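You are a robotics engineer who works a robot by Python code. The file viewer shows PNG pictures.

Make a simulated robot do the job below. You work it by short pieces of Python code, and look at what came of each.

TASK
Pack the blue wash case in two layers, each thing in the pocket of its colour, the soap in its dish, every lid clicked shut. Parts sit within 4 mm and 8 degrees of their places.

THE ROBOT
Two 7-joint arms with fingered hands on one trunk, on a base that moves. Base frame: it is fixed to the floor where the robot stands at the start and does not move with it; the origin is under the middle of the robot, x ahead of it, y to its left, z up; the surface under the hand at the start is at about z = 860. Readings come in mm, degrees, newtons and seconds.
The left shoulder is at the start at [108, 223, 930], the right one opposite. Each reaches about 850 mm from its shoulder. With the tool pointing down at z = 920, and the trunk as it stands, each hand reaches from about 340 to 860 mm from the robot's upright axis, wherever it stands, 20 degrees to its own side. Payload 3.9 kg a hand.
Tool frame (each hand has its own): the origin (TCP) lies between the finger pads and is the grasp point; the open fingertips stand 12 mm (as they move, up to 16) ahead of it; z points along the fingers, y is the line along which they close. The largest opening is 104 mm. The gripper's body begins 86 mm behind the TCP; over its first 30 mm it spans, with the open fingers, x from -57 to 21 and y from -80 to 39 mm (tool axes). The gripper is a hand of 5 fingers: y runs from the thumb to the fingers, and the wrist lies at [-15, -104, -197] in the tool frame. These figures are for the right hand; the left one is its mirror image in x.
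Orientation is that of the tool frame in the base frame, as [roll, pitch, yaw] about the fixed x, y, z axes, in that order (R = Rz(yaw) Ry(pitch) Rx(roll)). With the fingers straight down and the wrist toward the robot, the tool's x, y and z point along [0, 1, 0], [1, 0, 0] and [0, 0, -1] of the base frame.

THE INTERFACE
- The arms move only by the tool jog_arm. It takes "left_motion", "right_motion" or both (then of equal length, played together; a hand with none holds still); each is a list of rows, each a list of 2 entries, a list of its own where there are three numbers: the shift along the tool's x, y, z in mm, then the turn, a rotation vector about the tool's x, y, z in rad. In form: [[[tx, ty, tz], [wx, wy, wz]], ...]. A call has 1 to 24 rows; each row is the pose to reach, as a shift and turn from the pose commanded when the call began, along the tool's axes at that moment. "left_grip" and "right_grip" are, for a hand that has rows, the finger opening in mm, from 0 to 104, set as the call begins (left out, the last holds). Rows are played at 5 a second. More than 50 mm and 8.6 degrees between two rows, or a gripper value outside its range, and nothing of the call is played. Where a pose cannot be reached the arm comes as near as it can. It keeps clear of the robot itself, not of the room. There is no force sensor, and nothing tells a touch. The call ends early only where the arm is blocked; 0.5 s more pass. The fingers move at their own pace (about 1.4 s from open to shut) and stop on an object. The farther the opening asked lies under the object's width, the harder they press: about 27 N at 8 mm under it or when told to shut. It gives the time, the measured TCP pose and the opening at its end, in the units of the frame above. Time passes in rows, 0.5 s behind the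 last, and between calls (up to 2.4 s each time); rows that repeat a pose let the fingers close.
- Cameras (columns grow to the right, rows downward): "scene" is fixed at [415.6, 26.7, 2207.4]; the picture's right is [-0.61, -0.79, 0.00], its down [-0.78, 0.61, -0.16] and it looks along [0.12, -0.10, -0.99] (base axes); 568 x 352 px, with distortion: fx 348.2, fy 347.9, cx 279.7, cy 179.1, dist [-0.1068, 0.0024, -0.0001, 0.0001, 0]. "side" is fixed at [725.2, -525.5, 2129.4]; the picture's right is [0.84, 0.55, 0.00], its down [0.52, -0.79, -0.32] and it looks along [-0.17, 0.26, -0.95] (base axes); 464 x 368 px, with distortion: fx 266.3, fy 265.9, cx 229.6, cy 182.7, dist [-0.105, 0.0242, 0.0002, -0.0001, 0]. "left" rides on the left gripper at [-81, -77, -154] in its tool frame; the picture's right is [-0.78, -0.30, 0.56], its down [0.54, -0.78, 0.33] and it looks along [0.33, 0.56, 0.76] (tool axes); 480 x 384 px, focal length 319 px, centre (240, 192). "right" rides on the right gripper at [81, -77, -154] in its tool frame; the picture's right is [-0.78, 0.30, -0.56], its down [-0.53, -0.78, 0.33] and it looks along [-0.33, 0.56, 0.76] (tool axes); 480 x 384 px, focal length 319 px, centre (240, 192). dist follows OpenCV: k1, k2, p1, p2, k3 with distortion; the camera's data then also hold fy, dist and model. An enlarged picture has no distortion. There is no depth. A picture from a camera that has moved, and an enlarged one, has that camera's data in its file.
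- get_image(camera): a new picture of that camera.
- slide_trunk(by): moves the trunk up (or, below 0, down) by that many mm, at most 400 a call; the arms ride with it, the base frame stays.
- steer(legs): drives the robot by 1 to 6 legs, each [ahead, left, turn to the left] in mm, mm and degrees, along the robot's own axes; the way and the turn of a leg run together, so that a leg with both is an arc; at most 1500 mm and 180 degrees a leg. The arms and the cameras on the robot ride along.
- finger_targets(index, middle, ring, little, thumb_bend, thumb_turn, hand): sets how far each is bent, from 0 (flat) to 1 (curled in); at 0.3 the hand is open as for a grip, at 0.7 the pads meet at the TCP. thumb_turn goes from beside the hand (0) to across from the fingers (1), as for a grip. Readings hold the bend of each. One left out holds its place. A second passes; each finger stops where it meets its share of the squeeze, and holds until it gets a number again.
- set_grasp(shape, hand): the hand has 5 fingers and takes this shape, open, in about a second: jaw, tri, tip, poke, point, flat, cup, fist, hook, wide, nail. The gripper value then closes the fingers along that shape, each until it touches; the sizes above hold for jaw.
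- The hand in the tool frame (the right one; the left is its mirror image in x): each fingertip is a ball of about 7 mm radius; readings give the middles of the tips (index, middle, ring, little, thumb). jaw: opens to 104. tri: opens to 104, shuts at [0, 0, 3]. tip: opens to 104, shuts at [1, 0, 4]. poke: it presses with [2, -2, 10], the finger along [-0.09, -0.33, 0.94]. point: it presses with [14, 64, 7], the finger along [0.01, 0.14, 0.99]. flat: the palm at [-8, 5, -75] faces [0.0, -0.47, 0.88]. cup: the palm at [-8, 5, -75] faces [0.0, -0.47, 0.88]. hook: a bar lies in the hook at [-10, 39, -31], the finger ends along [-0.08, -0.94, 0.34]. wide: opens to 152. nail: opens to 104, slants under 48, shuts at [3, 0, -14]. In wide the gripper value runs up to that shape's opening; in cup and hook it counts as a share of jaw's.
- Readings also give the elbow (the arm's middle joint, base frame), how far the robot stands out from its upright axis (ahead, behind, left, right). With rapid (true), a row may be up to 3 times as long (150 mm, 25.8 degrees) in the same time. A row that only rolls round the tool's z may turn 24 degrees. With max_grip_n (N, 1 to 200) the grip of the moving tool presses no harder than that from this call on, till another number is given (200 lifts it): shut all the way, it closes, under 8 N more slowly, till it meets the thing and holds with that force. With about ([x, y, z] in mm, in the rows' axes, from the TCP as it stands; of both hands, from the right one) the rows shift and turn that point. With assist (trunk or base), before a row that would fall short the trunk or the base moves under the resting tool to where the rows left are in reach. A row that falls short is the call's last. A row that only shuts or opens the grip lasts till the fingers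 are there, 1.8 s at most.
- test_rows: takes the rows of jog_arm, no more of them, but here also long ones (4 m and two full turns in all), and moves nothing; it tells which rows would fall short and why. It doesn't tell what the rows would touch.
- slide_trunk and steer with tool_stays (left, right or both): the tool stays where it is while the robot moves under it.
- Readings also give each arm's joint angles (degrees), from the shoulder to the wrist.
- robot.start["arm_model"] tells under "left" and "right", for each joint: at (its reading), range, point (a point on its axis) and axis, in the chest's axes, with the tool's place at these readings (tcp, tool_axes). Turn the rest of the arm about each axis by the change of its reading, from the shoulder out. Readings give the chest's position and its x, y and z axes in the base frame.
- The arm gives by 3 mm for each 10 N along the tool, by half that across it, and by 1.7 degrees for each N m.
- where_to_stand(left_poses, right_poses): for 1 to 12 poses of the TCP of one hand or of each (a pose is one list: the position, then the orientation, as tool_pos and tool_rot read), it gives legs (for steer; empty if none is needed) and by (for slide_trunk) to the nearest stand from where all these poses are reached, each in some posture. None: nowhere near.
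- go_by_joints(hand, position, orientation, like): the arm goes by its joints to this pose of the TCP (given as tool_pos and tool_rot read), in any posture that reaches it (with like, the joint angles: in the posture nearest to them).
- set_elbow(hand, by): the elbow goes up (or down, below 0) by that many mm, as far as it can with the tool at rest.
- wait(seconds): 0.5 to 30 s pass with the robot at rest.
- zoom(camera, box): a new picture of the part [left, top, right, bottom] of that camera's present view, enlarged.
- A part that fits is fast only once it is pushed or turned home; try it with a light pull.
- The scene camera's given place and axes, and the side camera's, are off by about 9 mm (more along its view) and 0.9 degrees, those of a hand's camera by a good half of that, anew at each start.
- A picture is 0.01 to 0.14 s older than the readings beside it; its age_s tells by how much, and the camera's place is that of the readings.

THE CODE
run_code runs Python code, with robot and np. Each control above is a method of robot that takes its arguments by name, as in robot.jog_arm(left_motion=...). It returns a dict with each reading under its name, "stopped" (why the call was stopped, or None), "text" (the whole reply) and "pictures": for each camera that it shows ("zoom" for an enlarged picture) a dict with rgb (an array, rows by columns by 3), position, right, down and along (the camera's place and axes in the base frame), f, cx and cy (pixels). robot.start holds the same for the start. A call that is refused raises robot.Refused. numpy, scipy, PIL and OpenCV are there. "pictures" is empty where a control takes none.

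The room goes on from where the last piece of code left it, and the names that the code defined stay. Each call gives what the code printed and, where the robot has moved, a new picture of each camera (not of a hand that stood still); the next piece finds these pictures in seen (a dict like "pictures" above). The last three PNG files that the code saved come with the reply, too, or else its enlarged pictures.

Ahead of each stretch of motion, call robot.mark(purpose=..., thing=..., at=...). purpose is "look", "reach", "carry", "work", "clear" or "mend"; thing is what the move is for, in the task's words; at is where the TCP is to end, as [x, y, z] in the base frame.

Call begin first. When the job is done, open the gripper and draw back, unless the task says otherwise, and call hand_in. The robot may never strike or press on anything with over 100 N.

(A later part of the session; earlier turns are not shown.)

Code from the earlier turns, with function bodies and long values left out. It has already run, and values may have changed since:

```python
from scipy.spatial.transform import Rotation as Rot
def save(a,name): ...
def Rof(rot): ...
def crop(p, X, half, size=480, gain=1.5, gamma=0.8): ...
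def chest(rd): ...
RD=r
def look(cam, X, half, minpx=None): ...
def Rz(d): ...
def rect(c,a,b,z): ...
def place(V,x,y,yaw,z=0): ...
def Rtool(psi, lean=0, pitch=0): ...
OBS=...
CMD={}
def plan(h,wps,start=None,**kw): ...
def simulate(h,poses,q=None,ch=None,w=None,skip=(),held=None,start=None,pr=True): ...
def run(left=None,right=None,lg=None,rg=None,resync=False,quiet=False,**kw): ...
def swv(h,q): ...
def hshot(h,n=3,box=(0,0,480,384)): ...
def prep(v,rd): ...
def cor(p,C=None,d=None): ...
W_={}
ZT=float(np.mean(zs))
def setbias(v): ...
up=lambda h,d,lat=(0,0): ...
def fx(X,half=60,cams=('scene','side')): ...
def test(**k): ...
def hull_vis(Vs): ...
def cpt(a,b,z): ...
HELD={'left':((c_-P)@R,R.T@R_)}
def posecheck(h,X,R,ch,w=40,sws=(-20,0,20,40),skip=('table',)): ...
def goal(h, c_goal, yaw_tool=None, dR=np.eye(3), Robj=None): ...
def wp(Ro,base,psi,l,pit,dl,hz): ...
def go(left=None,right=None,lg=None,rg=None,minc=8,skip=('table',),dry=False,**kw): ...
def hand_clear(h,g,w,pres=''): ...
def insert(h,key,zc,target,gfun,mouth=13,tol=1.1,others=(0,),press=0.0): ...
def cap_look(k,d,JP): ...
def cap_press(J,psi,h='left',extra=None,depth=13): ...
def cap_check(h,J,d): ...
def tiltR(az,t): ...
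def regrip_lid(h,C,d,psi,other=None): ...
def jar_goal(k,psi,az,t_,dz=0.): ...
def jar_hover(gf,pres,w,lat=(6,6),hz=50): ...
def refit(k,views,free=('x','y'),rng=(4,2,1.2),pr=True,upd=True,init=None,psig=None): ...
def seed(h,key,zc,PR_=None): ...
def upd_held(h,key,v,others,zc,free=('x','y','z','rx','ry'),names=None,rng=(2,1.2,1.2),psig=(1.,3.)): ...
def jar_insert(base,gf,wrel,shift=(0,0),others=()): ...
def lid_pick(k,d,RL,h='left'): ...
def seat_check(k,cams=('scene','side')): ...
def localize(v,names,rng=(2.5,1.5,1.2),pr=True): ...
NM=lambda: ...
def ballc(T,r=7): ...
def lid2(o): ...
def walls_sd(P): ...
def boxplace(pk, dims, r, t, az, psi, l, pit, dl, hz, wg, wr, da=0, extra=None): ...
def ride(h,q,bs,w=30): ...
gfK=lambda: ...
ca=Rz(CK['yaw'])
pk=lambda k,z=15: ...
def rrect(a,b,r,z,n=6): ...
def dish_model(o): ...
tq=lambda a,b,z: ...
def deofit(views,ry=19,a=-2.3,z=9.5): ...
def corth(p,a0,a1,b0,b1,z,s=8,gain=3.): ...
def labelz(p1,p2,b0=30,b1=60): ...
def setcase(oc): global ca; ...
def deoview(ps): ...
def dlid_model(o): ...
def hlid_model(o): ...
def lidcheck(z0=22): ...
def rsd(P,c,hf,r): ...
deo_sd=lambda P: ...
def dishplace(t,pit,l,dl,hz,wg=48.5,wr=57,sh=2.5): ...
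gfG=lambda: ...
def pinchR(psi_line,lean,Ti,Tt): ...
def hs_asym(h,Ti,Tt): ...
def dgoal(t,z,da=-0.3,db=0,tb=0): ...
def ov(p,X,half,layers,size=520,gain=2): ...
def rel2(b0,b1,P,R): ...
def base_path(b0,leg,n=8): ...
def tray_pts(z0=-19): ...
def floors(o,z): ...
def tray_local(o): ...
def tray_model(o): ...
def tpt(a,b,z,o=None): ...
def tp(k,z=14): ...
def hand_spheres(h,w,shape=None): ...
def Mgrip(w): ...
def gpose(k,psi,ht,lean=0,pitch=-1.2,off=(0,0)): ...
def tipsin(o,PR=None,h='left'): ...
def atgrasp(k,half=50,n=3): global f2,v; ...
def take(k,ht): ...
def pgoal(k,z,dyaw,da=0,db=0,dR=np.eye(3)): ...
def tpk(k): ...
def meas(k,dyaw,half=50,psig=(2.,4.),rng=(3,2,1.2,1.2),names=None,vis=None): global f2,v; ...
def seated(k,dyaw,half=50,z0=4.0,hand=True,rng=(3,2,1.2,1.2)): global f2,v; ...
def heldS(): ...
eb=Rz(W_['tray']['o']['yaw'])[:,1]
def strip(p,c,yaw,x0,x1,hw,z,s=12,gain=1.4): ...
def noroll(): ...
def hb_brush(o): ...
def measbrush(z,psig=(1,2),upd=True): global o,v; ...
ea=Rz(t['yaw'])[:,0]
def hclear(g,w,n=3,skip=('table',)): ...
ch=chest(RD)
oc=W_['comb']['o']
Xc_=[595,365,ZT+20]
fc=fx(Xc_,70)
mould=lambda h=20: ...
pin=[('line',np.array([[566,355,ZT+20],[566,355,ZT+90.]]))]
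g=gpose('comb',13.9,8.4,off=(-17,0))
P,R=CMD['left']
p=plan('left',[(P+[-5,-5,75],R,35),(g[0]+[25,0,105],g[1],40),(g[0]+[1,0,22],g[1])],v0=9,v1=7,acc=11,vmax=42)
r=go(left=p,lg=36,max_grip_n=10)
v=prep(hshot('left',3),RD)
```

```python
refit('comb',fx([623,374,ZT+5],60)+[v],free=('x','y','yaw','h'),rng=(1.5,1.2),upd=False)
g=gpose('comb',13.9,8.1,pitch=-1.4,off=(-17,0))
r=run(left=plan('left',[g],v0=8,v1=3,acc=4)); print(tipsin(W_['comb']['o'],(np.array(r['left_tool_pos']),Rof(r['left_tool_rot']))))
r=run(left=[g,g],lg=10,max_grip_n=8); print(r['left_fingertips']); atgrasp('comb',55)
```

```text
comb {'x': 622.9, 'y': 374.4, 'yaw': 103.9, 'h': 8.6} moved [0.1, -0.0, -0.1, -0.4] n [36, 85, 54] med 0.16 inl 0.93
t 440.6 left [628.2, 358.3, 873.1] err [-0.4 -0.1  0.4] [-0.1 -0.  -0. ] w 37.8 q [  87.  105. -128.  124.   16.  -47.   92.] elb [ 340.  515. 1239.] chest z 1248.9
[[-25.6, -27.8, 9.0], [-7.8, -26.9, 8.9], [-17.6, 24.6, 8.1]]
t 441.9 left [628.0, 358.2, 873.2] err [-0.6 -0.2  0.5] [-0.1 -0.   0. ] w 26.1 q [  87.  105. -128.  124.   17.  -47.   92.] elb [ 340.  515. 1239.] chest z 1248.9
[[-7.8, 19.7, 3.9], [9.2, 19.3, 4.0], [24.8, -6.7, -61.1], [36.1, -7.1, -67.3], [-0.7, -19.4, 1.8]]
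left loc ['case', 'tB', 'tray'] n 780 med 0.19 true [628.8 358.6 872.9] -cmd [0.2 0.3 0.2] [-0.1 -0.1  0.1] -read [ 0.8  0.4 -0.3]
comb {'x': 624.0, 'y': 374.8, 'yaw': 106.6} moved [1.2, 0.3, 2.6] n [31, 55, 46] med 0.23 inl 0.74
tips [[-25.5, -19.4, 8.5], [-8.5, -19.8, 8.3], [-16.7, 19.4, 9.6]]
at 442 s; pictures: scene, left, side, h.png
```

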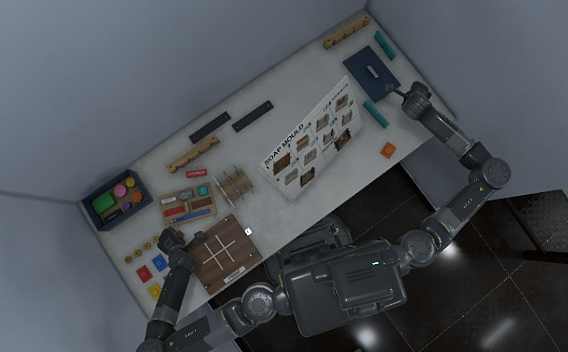

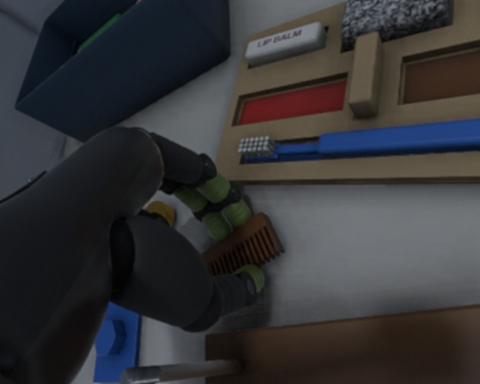

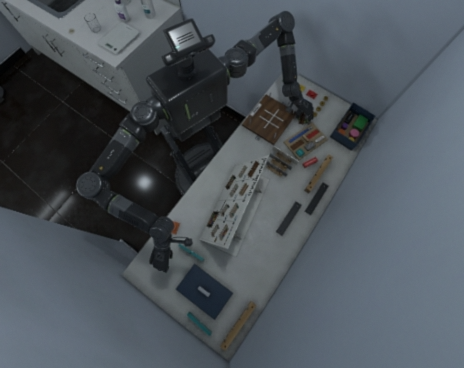

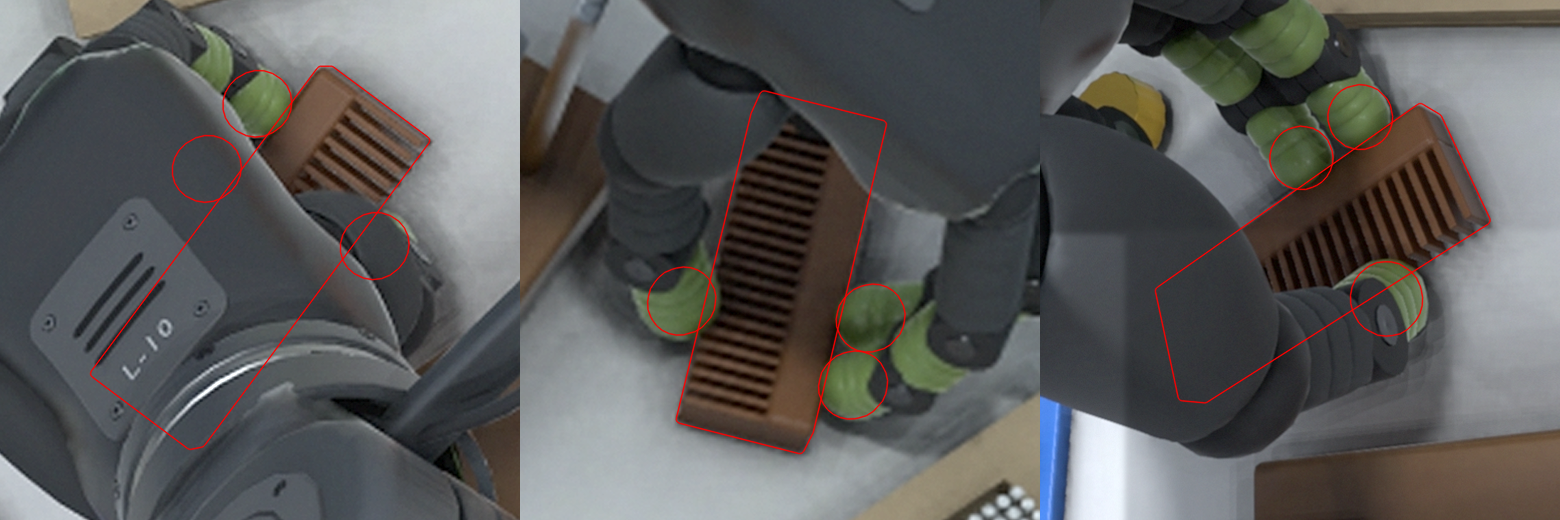

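```python
W_['comb']['o']['h']=8.6; take('comb',8)
robot.mark(purpose='carry',thing='comb',at=pgoal('comb',9,90)[0].round(1).tolist())
r=run(left=[up('left',d,(d*.08,0)) for d in(1.5,4,9,17,28)]); print(r['left_fingertips'])
meas('comb',90,half=55)
```

```text
t 443.3 left [632.4, 357.9, 900.6] err [ 1.4 -0.7 -0.3] [ 0.   0.  -0.1] w 25.1 q [  86.  108. -121.  127.   23.  -49.   85.] elb [ 321.  520. 1244.] chest z 1248.9
[[-8.8, 20.1, 4.4], [9.2, 19.3, 4.0], [25.2, -5.4, -66.7], [36.5, -5.0, -70.3], [-0.1, -19.7, 3.2]]
left loc ['case', 'tR', 'tB', 'tray'] n 907 med 0.11 true [630.8 358.4 900.7] -cmd [-0.2 -0.3 -0.3] [ 0.  -0.  -0.1] -read [-1.6  0.5  0.1]
hb {'x': 626.2, 'y': 375.3, 'z': 887.9, 'rx': -0.2, 'ry': -1.9, 'yaw': 105.7} moved [-0.6, 0.6, -0.8, -0.2, -1.9, -0.9] n [32, 55, 42] med 0.12 inl 0.83
held in tool [17.5 -0.4 12.7] was [16.9 -0.2 11.8]
off [-108.9  136.6   26.9] rot [-0.1 -1.9 37. ] tips [[-85.3, 72.5, 35.7], [-96.4, 86.8, 36.1], [-122.8, 56.6, 35.9]]
at 443 s; pictures: scene, left, side, h.png
```

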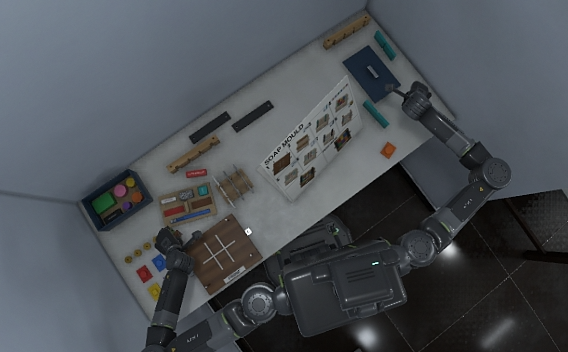

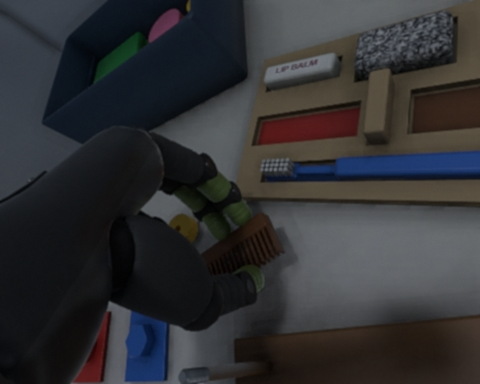

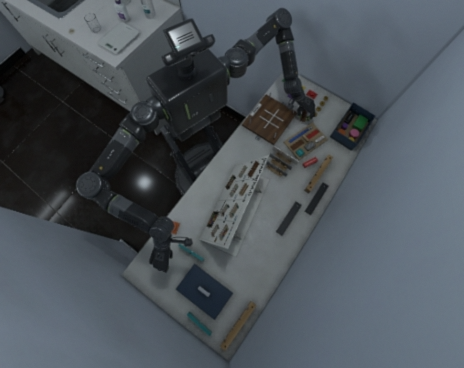

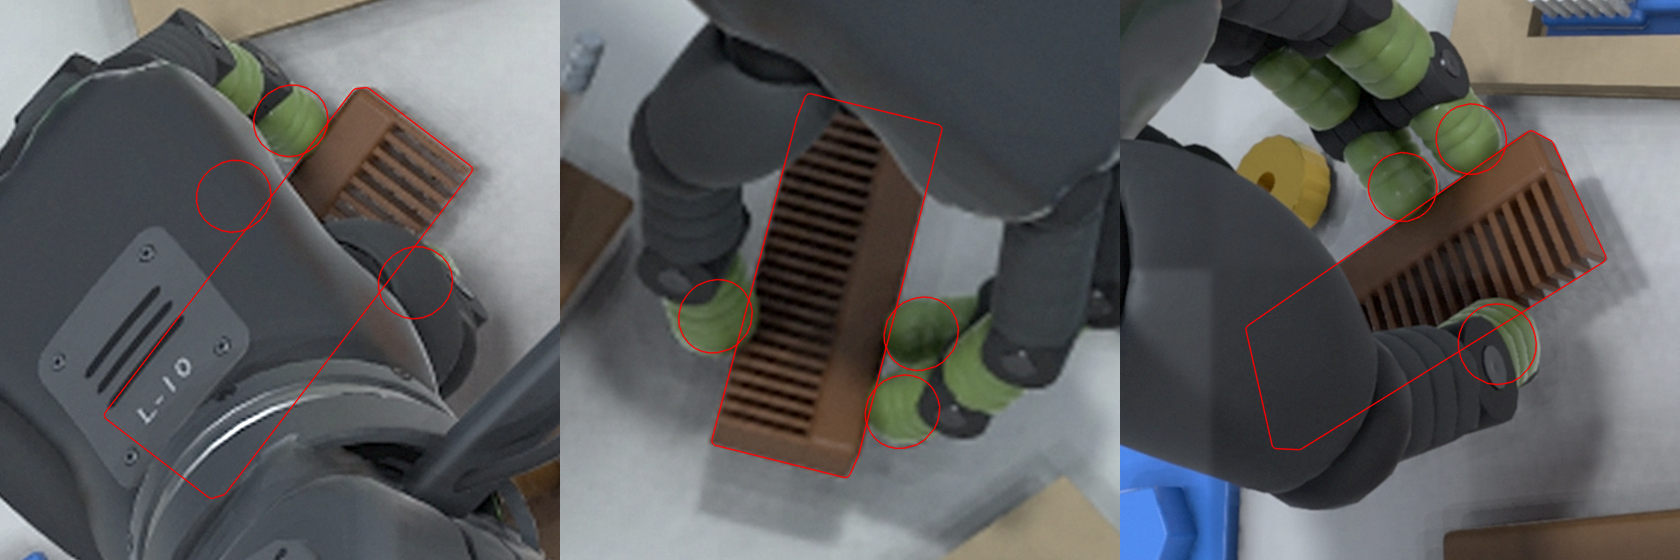

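```python
noroll(); gh=pgoal('comb',17,90,da=-2)
p=plan('left',[up('left',28,(22,-12))+(25,),(gh[0]+[0,12,38],gh[1],22),gh],v0=9,v1=5,acc=9,vmax=36)
s=simulate('left',p,w=26,held=heldS(),skip=('table',))
r=run(left=p); print(r['left_fingertips']); meas('comb',90,half=55)
```

```text
left rows 12 ikerr 0.2 jm 15 q [  82.   85. -117.  124.   27.  -40.   69.] elb [ 446.  480. 1233.] | hand-tray 7@11, hand-trayh 7@9, hand-pin3 16@0, hand-nuts 29@0, hand-mould 29@0
t 446.3 left [670.9, 191.8, 890.6] err [ 1.2 -1.   0. ] [-0.2  0.1 -0. ] w 25.1 q [  78.   85. -113.  124.   27.  -40.   69.] elb [ 445.  478. 1233.] chest z 1248.9
[[-8.8, 20.1, 4.4], [9.2, 19.3, 4.0], [25.2, -5.4, -66.7], [36.5, -5.0, -70.3], [0.5, -19.8, 2.9]]
left loc ['paste', 'black1', 'tray', 'bar1'] n 566 med 0.10 true [670.2 192.  891.9] -cmd [ 0.5 -0.8  1.3] [-0.2  0.1  0.2] -read [-0.7  0.2  1.3]
hb {'x': 677.1, 'y': 208.1, 'z': 878.5, 'rx': -1.7, 'ry': -0.2, 'yaw': 68.6} moved [0.3, -0.3, -0.8, -1.5, -0.3, -0.2] n [31, 35, 44] med 0.11 inl 0.86
held in tool [17.2 -0.1 13.5] was [17.5 -0.7 12.7]
off [-0.7 -1.  17.5] rot [-1.5 -0.8 -0. ] tips [[10.3, -81.8, 26.9], [10.0, -63.8, 27.4], [-29.4, -71.5, 27.5]]
at 446 s; pictures: scene, left, side, h.png
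```

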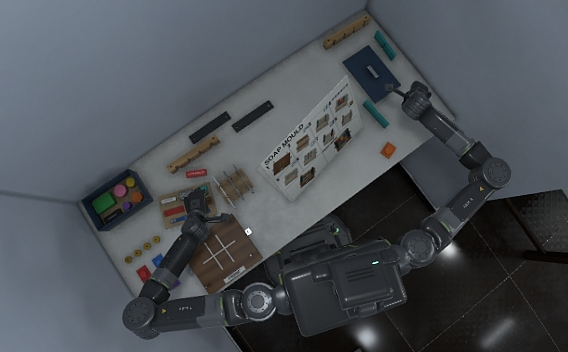

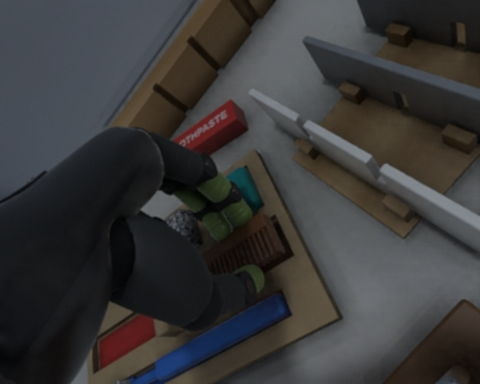

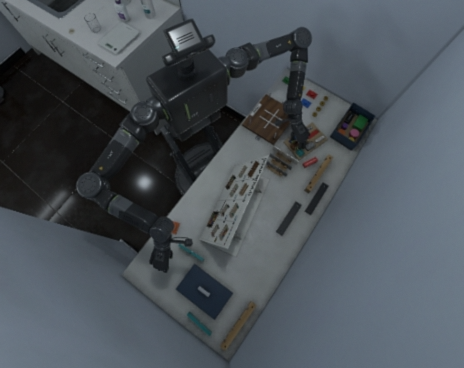

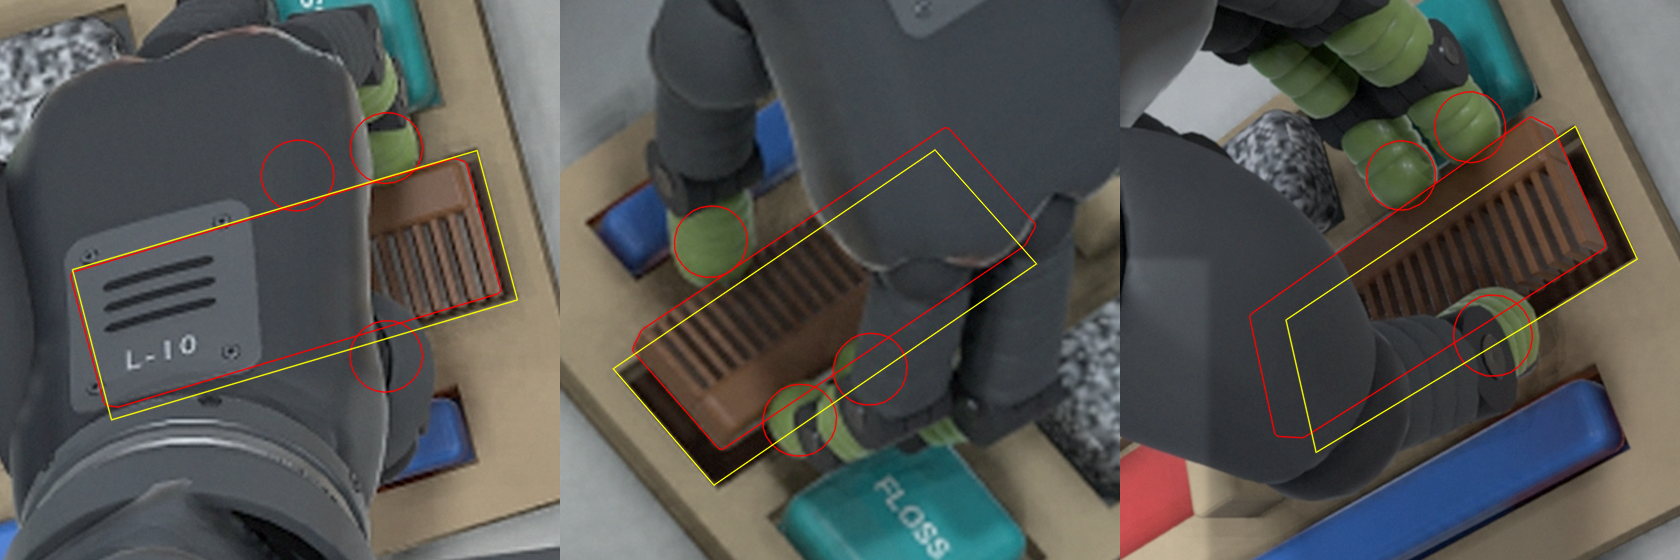

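```python
noroll()
r=run(left=[pgoal('comb',14.5,90,da=-.7),pgoal('comb',11.3,90,da=-.7),pgoal('comb',8.6,90,da=-.7)]); meas('comb',90,half=55,psig=(1,2),rng=(2,1.2,1.2))
```

```text
t 447.0 left [670.2, 192.4, 883.6] err [-0.4 -0.1  1. ] [-0.1 -0.  -0.2] w 25.1 q [  77.   84. -113.  124.   24.  -41.   71.] elb [ 454.  477. 1231.] chest z 1249.9
left loc ['paste', 'black1', 'tray', 'bar1'] n 543 med 0.10 true [669.9 192.3 883.6] -cmd [-0.7 -0.2  1. ] [ 0.   0.1 -0. ] -read [-0.3 -0.1 -0. ]
hb {'x': 676.3, 'y': 207.2, 'z': 870.3, 'rx': 0.9, 'ry': -1.0, 'yaw': 68.7} moved [-0.5, -1.2, -0.4, 0.9, -1.1, 0.1] n [27, 34, 45] med 0.12 inl 0.83
held in tool [16.  -0.1 13.8] was [17.2 -0.2 13.5]
off [-1.2 -1.6  9.2] rot [ 1.2 -0.6  0. ] tips [[9.9, -81.6, 18.3], [9.6, -63.6, 19.2], [-29.8, -71.3, 19.2]]
at 447 s; pictures: scene, left, side, h.png
```

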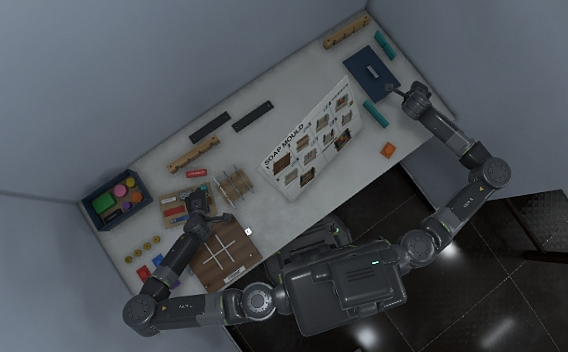

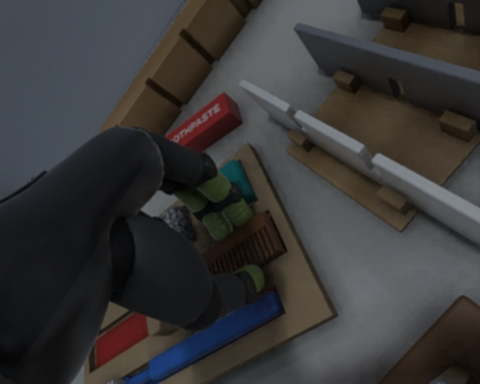

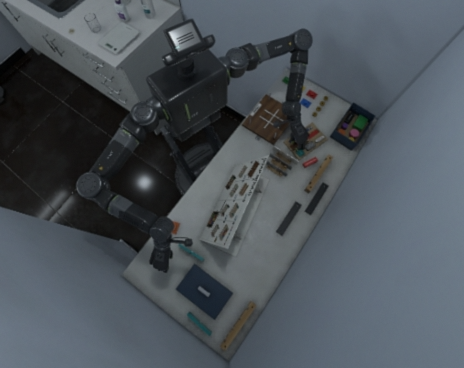

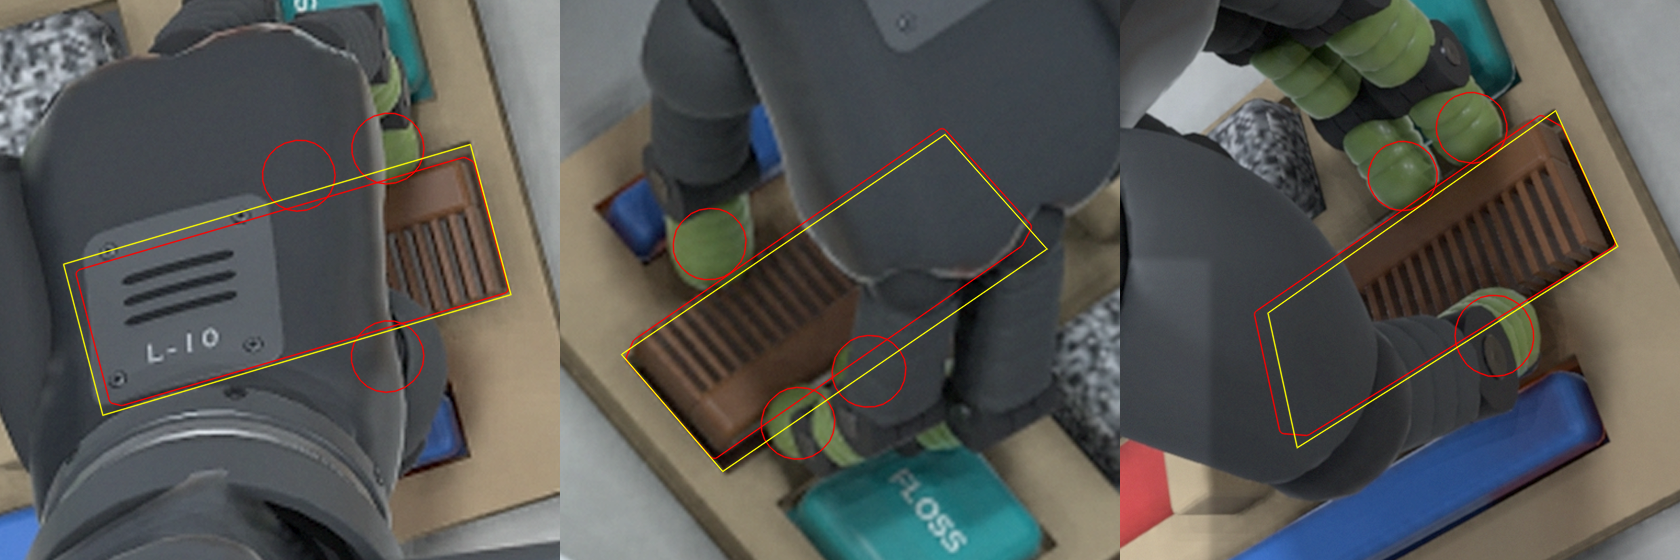

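```python
P,R=CMD['left']; robot.mark(purpose='clear',thing='comb',at=(P+[0,0,50]).round(1).tolist())
r=run(left=[(P+ea*.3+eb*.3-[0,0,.4],R)]*2,lg=32); print(r['left_fingertips']); seated('comb',90,half=55,rng=(1.5,1.2)); setbias(v)
```

```text
t 448.5 left [670.1, 192.8, 883.6] err [-0.1  0.3  0.4] [-0.1 -0.2 -0.2] w 30.0 q [  77.   84. -113.  124.   24.  -41.   71.] elb [ 454.  477. 1231.] chest z 1248.8
[[-9.0, 22.0, 3.6], [8.0, 21.5, 4.3], [25.2, -5.4, -66.7], [36.5, -5.0, -70.3], [-1.4, -21.6, 3.3]]
left loc ['paste', 'black1', 'tray', 'bar1'] n 556 med 0.11 true [669.4 192.7 883.9] -cmd [-0.9  0.3  0.8] [-0.  -0.1 -0. ] -read [-0.7 -0.1  0.3]
hb {'x': 678.1, 'y': 208.5, 'z': 863.9, 'rx': 2.5, 'ry': -0.3, 'yaw': 69.7} moved [-0.0, 0.1, -1.2, 2.5, -0.3, 1.0] n [11, 22] med 0.17 inl 0.91
SEAT comb [-0.1  0.4  2.9] rot [2.5 0.6 1. ]
at 449 s; pictures: scene, left, side, h.png
```

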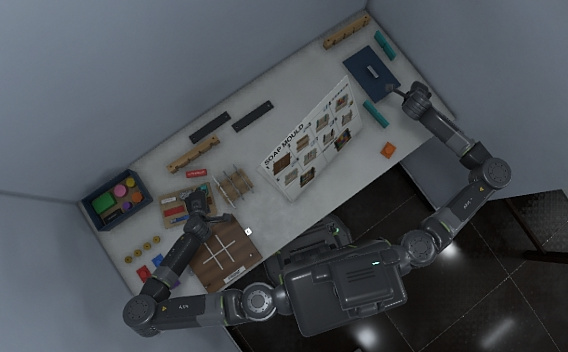

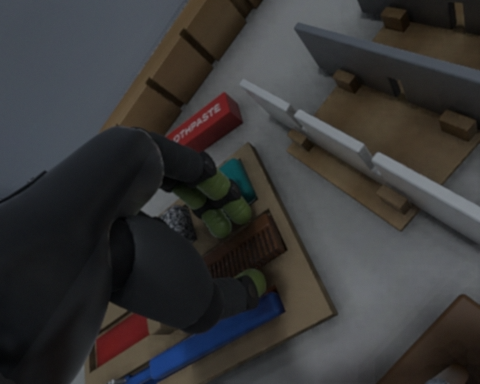

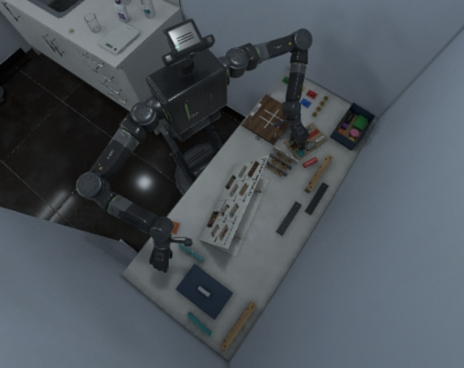

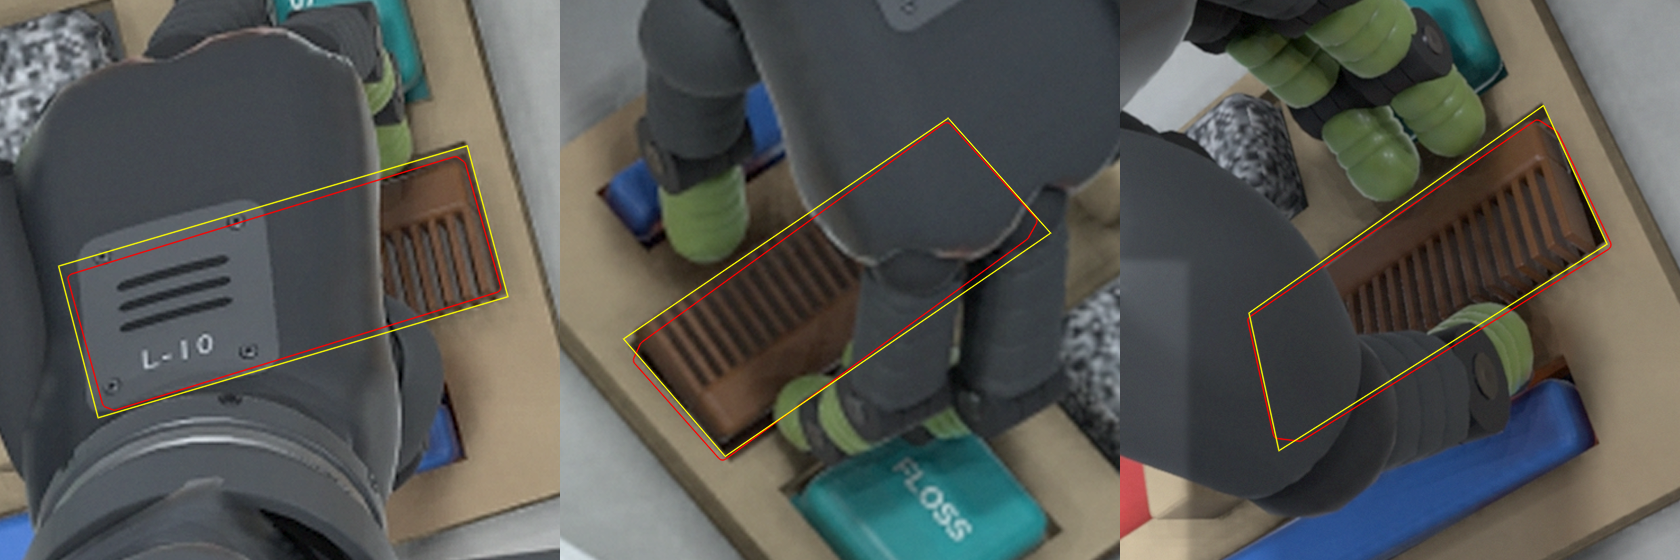

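```python
t=W_['tray']['o']; Xe=tpt(t['comba']-3,t['combb']-30,11)
fe=fx(Xe,28); ve=prep(look('left',Xe,28),RD); ve['d']=v['d'].copy()
save(np.hstack([crop(cor(p_),Xe,26,620,2.0)['rgb'] for p_ in fe+[ve]]),'h.png')
```

```text
at 449 s; pictures: h.png
```

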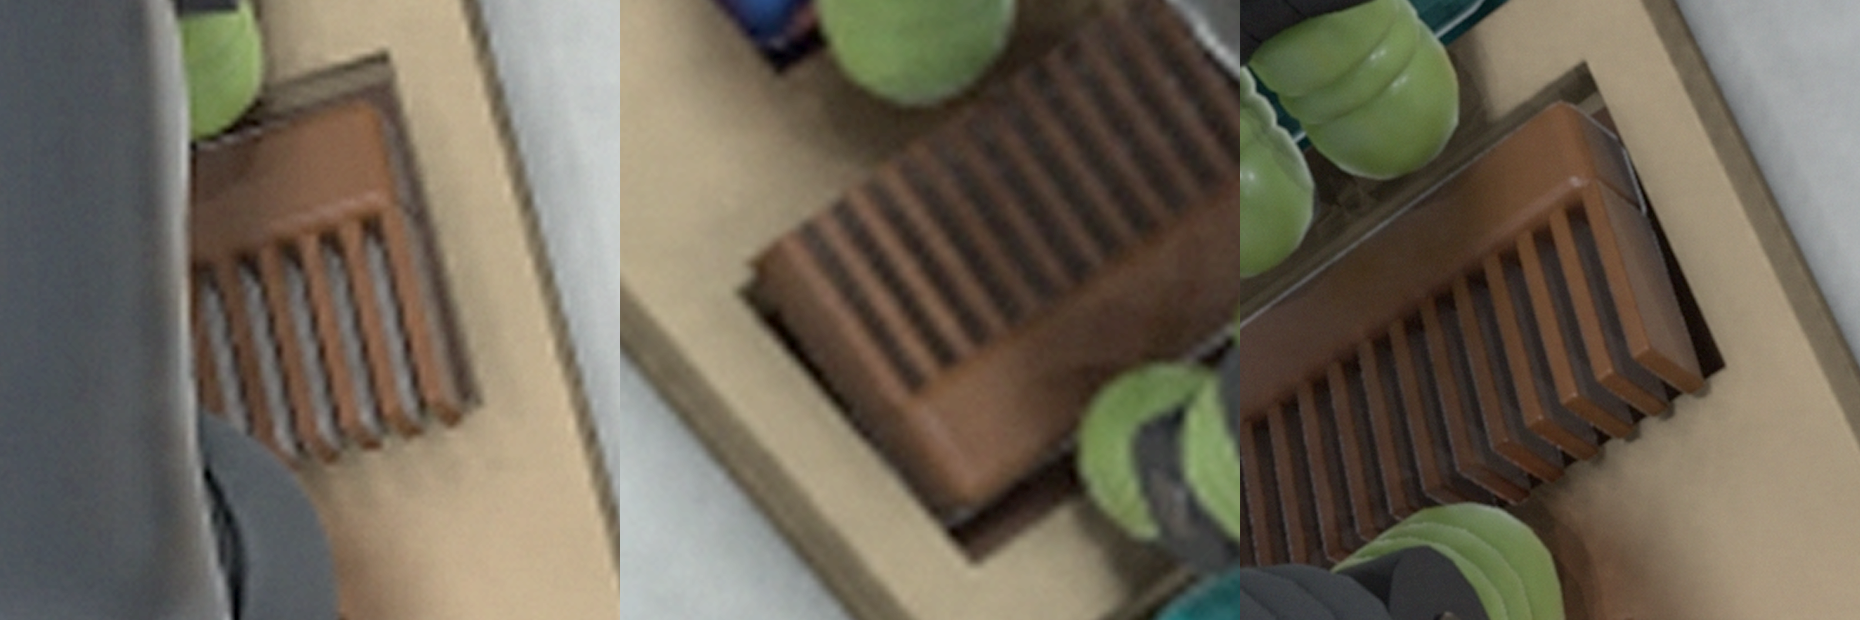

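```python
P,R=CMD['left']; robot.mark(purpose='mend',thing='comb',at=(P+ea*1.8).round(1).tolist())
r=run(left=[(P+ea*1.0,R),(P+ea*1.8,R)],lg=27.5); print(r['left_fingertips'])
fe=fx(Xe,28); v=prep(hshot('left',2),RD); localize(v,NM()); setbias(v); ve=prep(look('left',Xe,28),RD); ve['d']=v['d'].copy(); print(tipsin(t))
save(np.hstack([crop(cor(p_),Xe,26,620,2.0)['rgb'] for p_ in fe+[ve]]),'h.png')
```

```text
t 449.5 left [672.6, 191.0, 882.9] err [ 1.6 -1.  -1. ] [-0.1 -0.  -0.2] w 26.4 q [  77.   83. -113.  123.   24.  -41.   71.] elb [ 455.  477. 1230.] chest z 1248.8
[[-9.0, 21.1, 3.7], [8.8, 19.2, 3.1], [24.9, -6.2, -56.9], [35.7, -8.5, -63.1], [-0.3, -20.4, 3.0]]
left loc ['paste', 'tray', 'bar1'] n 560 med 0.19 true [671.1 192.1 883.9] -cmd [ 0.1  0.  -0.1] [-0.   0.1 -0. ] -read [-1.5  1.1  1. ]
[[12.1, -81.6, 19.3], [10.7, -63.8, 20.4], [-29.2, -71.8, 19.3]]
at 450 s; pictures: scene, left, side, h.png
```

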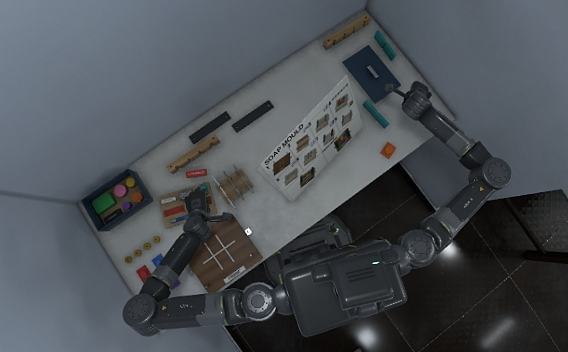

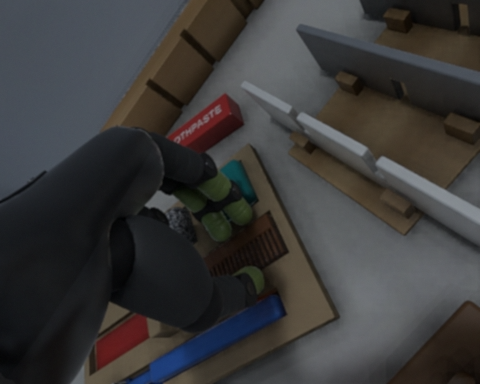

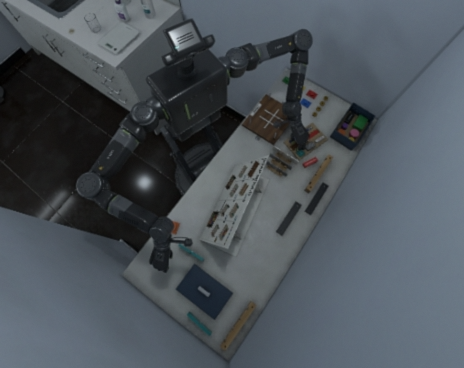

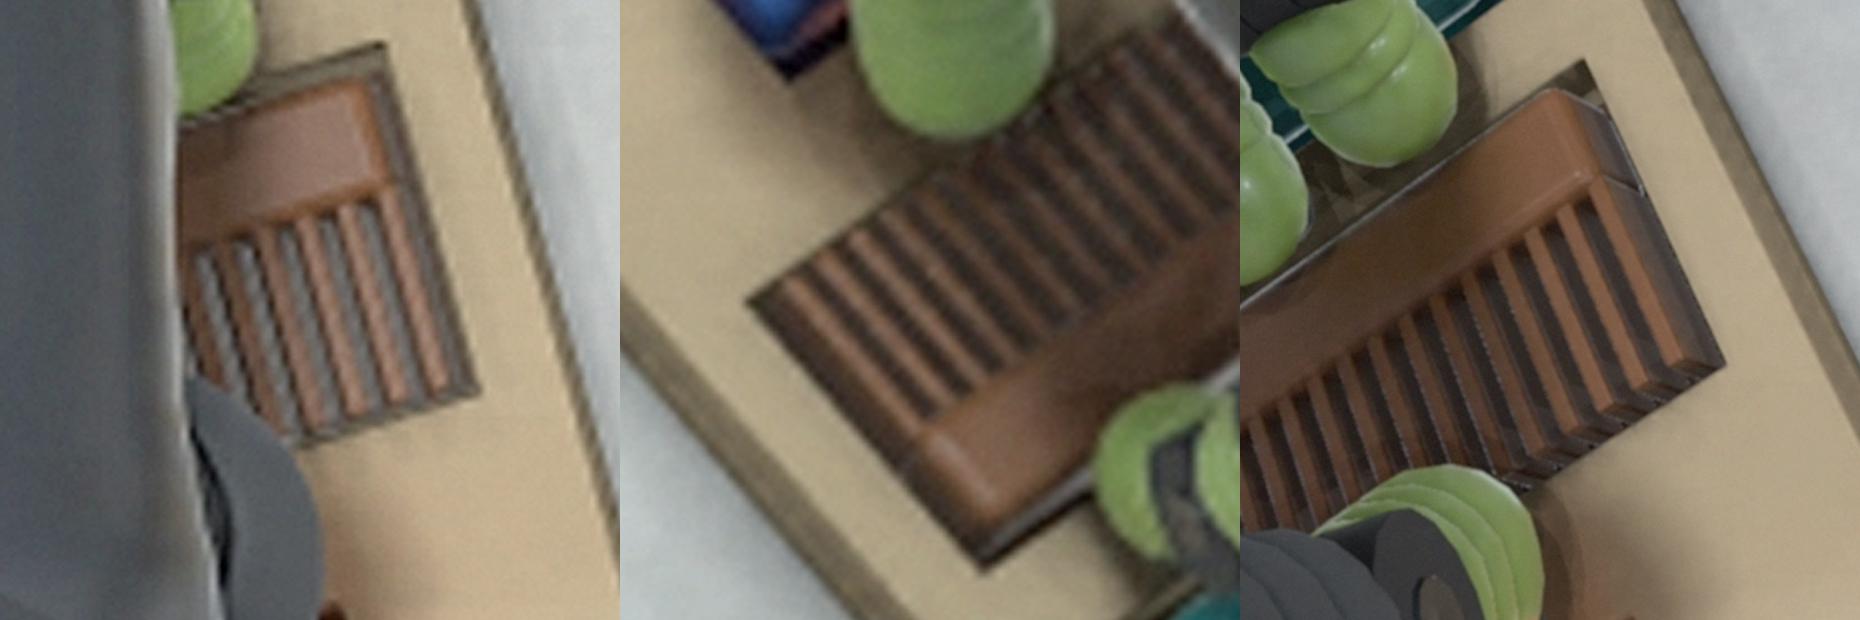

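```python
t=W_['tray']['o']; P,R=CMD['left']
Rg=Rtool(t['yaw']+90,9,-1.2); g=(tpt(-1,1.8,21.6)-Rg@np.array([-0.2,-2.2,3.4]),Rg)
print([((g[0]+Rg@x-tpt(0,0,0))@Rz(t['yaw'])).round(1).tolist() for x in([-8.7,19,4],[9.3,19,4],[0,-20,2.8])])
p=plan('left',[(P+[-1,0,52],R,25),(g[0]+[0,0,50],Rg,30),g],v0=7,v1=6,acc=11,vmax=44)
s=simulate('left',p,w=28,skip=('table',)); print('sw',swv('left',s['q'])); test(left=p)
HELD['left']=((tpt(0,0,0)-g[0])@Rg,Rg.T@Rz(t['yaw'])); Vt=HELD['left'][0]+tray_pts(0)@HELD['left'][1].T; hsT=np.c_[Vt,np.zeros(len(Vt))]
def tgoal(z,da=0,db=0,dR=np.eye(3)): return goal('left',cpt(da,db,z),Robj=dR@ca)
p2=plan('left',[(g[0]+[-3,0,112],Rg,45),tgoal(112,-25,-25)+(25,),tgoal(88)],start=g,v0=5,v1=5,acc=7,vmax=32)
s2=simulate('left',p2,q=s['q'],w=8,held=hsT,start=g,skip=('table','tray','trayh')); print('sw',swv('left',s2['q']))
s3=simulate('left',plan('left',[tgoal(40)],start=tgoal(88)),q=s2['q'],w=26,start=tgoal(88),skip=('table','tray','trayh'))
```

```text
[[7.5, 23.0, 22.8], [-10.3, 23.0, 20.0], [-1.3, -16.0, 21.8]]
left rows 19 ikerr 0.2 jm 13 q [  75.   69. -106.  115.   41.  -92.  149.] elb [ 516.  427. 1208.] | hand-tray 3@18, hand-trayh 6@17, hand-rackbase 43@0, hand-plateW 52@0, hand-mould 59@0
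sw 14.142429846387992
test: ['every row is in reach']
left rows 17 ikerr 0.2 jm 13 q [ 84.  65. -98.  59.  55. -79. 111.] elb [ 536.  409. 1230.] | hand-caseF 8@16, hand-caseN 8@16, hand-caseL 9@16, hand-caseR 9@16, hand-wallB 18@16
sw 10.698064573639526
left rows 4 ikerr 0.1 jm 37 q [ 79.  63. -99.  55.  56. -73. 114.] elb [ 543.  398. 1212.] | hand-wallB 18@0, hand-caseN 20@3, hand-caseF 52@2, hand-caseL 60@3, hand-caseR 67@3
at 450 s; pictures: scene, side
```

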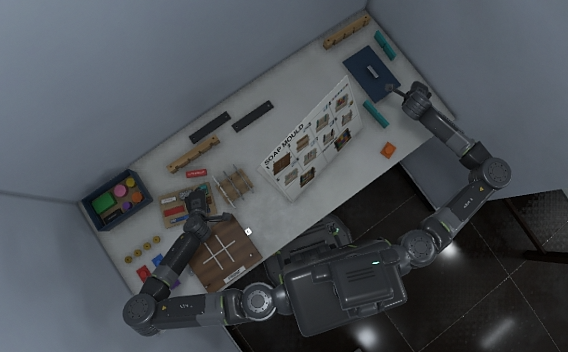

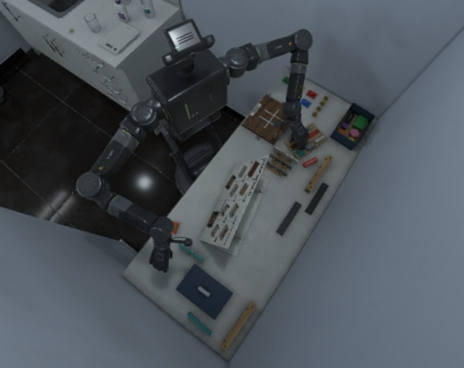

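```python
robot.mark(purpose='reach',thing='tray (upper layer)',at=g[0].round(1).tolist())
r=run(left=p); print('sw',swv('left',np.array(r['left_joint angles'])))
v=prep(hshot('left',3),RD); localize(v,NM()); setbias(v); f2=fx(tpt(0,0,10),125); o=refit('tray',f2+[v],free=('x','y','yaw'),rng=(1.5,1.2)); print(tipsin(o))
save(np.hstack([crop(cor(p_),tpt(0,0,12),115,620,1.5)['rgb'] for p_ in f2+[v]]),'h.png')
```

```text
t 453.8 left [709.2, 258.8, 885.5] err [ 3.8 -1.5 -0.5] [ 0.  -0.1 -0.1] w 29.0 q [  77.   69. -108.  114.   42.  -91.  149.] elb [ 517.  426. 1210.] chest z 1247.1
sw 14.79983399221835
fix rejected [-3.4  1.   1.1  0.4  0.3 -0. ]
left loc ['paste', 'case', 'nut2', 'nut3', 'tR', 'tray'] n 690 med 0.22 true [708.  259.  886.3] -cmd [ 2.6 -1.4  0.3] [ 0.1 -0.1 -0.1] -read [-1.2  0.2  0.8]
tray {'x': 707.2, 'y': 255.3, 'yaw': -21.1} moved [1.6, -0.7, 0.2] n [218, 393, 391] med 0.26 inl 0.65
[[9.0, 24.8, 23.5], [-9.5, 24.7, 19.8], [-0.5, -17.0, 22.9]]
at 454 s; pictures: scene, left, side, h.png
```

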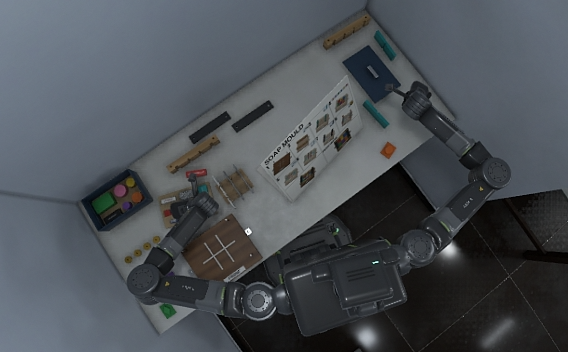

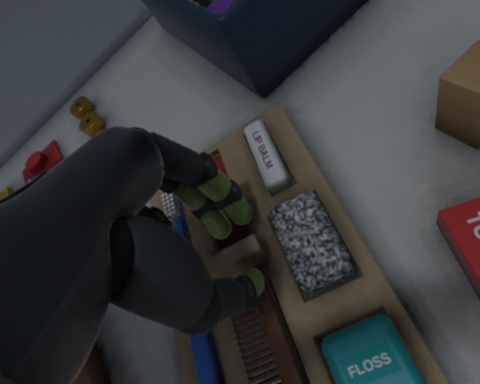

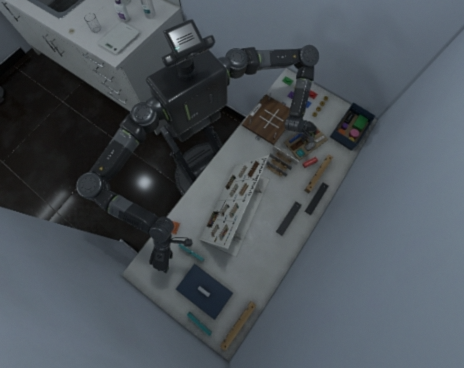

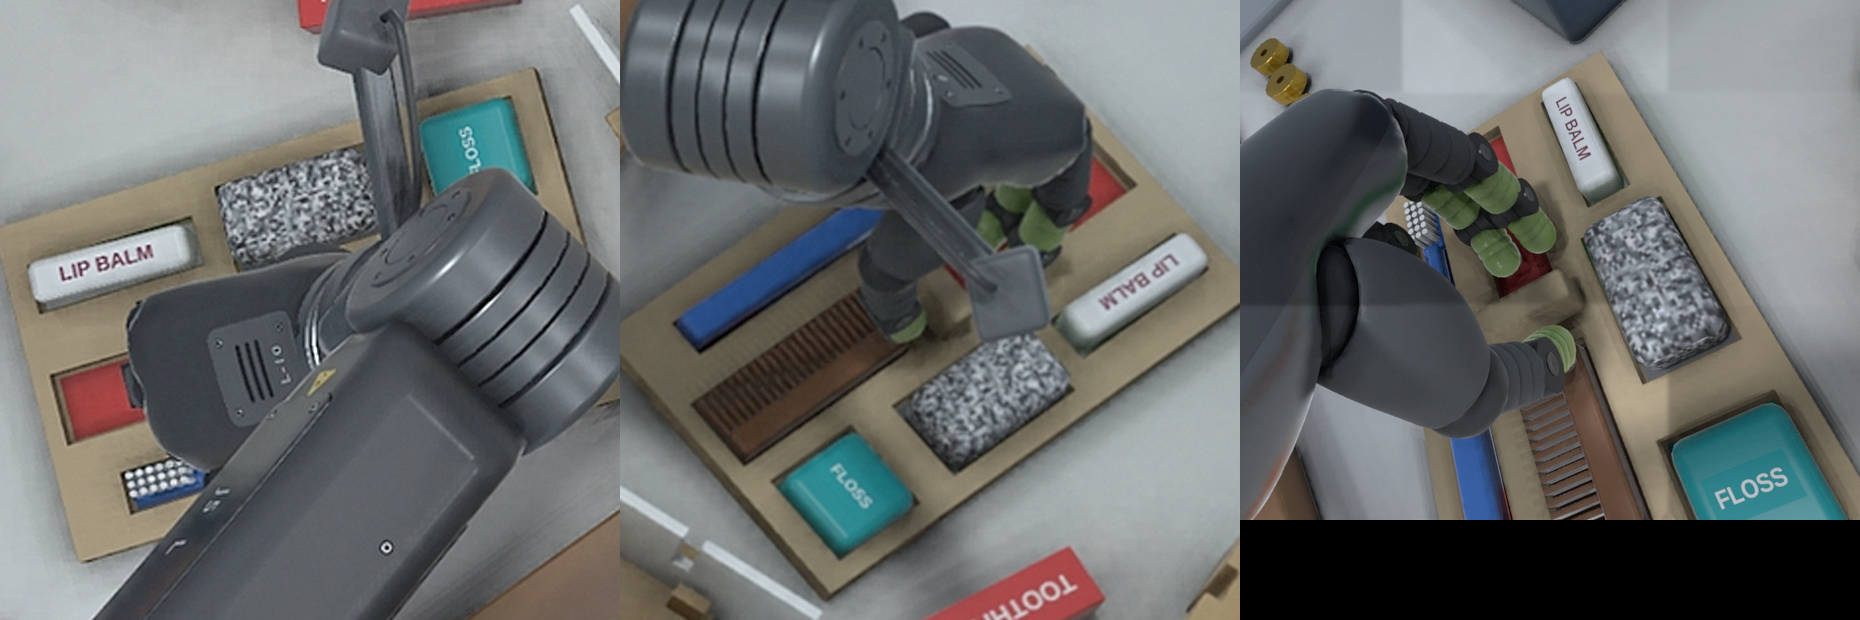

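```python
ITM={'floss':(36,36,14.5),'pumice':(33,57,17.5),'balm':(16,61,15.5),'comb':(29,81,9),'brush':(14,161,11)}
def trayT(o):
    R=Rot.from_rotvec([o.get('rx',0),o.get('ry',0),0],degrees=True).as_matrix()@Rz(o['yaw']); zc=o.get('zc',20); return lambda V:(V-[0,0,zc])@R.T+[o['x'],o['y'],o['z']+zc]
def trayvis(o):
    T=trayT(o); Vs=[T(np.vstack([rect((o[k+'a'],o[k+'b']),a-1.5,b-1.5,z) for z in(9.7,4+h)])) for k,(a,b,h) in ITM.items()]; hv=hull_vis(Vs); hh=hull_vis([tray_model(o)[-1][1]])
    return lambda p,X,ci: hv(p,X,ci)&(hh(p,X,ci) if ci<7 else True)
W_['tray']['vis']=trayvis
o=refit('tray',f2,free=('x','y','yaw'),rng=(1.5,1.2)); localize(v,NM()); setbias(v); print(tipsin(o)); t=o
Rg=Rtool(t['yaw']+90,9,-1.2); g=(tpt(-2,1.8,21.2)-Rg@np.array([-0.2,-1.8,3.4]),Rg)
r=run(left=[g,g,g],lg=0,max_grip_n=25); print(r['left_fingertips'])
v=prep(hshot('left',3),RD); f2=fx(tpt(0,0,10),125); localize(v,[k for k in NM() if k!='tray']); o=refit('tray',f2+[v],free=('x','y','yaw'),rng=(3,1.5,1.2)); localize(v,NM()); setbias(v); print(tipsin(o))
save(np.hstack([ov(p_,tpt(0,0,12),115,[(tray_model(o),(255,0,0))],620,1.5) for p_ in f2+[v]]),'h.png')
```

```text
tray {'x': 707.6, 'y': 255.2, 'yaw': -20.9} moved [0.4, -0.1, 0.2] n [184, 329] med 0.14 inl 0.86
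left loc ['paste', 'case', 'nut2', 'nut3', 'tR', 'tray'] n 583 med 0.11 true [708.5 260.1 886.5] -cmd [0.5 1.1 0.2] [ 0.1 -0.4  0.1] -read [-0.7  1.3  1. ]
[[8.8, 26.0, 23.8], [-9.7, 25.9, 20.0], [-0.8, -15.9, 23.0]]
t 454.9 left [706.0, 257.6, 887.5] err [-0.3 -1.9  1.9] [-0.4  0.5 -0.1] w 4.6 q [  77.   69. -108.  114.   43.  -91.  149.] elb [ 518.  426. 1210.] chest z 1247.0
[[-9.1, 11.2, 4.1], [7.6, 10.5, 4.3], [25.2, -6.8, -54.8], [36.3, -7.9, -62.2], [-1.0, -14.0, 4.0]]
left loc ['paste', 'case', 'nut2', 'nut3', 'tR'] n 260 med 0.11 true [706.7 259.  888.1] -cmd [ 0.5 -0.4  2.5] [-0.5  0.2  0. ] -read [0.7 1.4 0.6]
tray {'x': 707.7, 'y': 255.5, 'yaw': -21.0} moved [0.1, 0.3, -0.0] n [185, 314, 333] med 0.16 inl 0.86
left loc ['paste', 'case', 'nut2', 'nut3', 'tR', 'tray'] n 589 med 0.17 true [706.8 259.2 887.5] -cmd [ 0.5 -0.3  1.9] [-0.4  0.1  0. ] -read [ 0.8  1.6 -0. ]
[[7.5, 14.4, 24.0], [-9.0, 13.7, 21.1], [-0.5, -10.8, 22.4]]
at 455 s; pictures: scene, left, side, h.png
```

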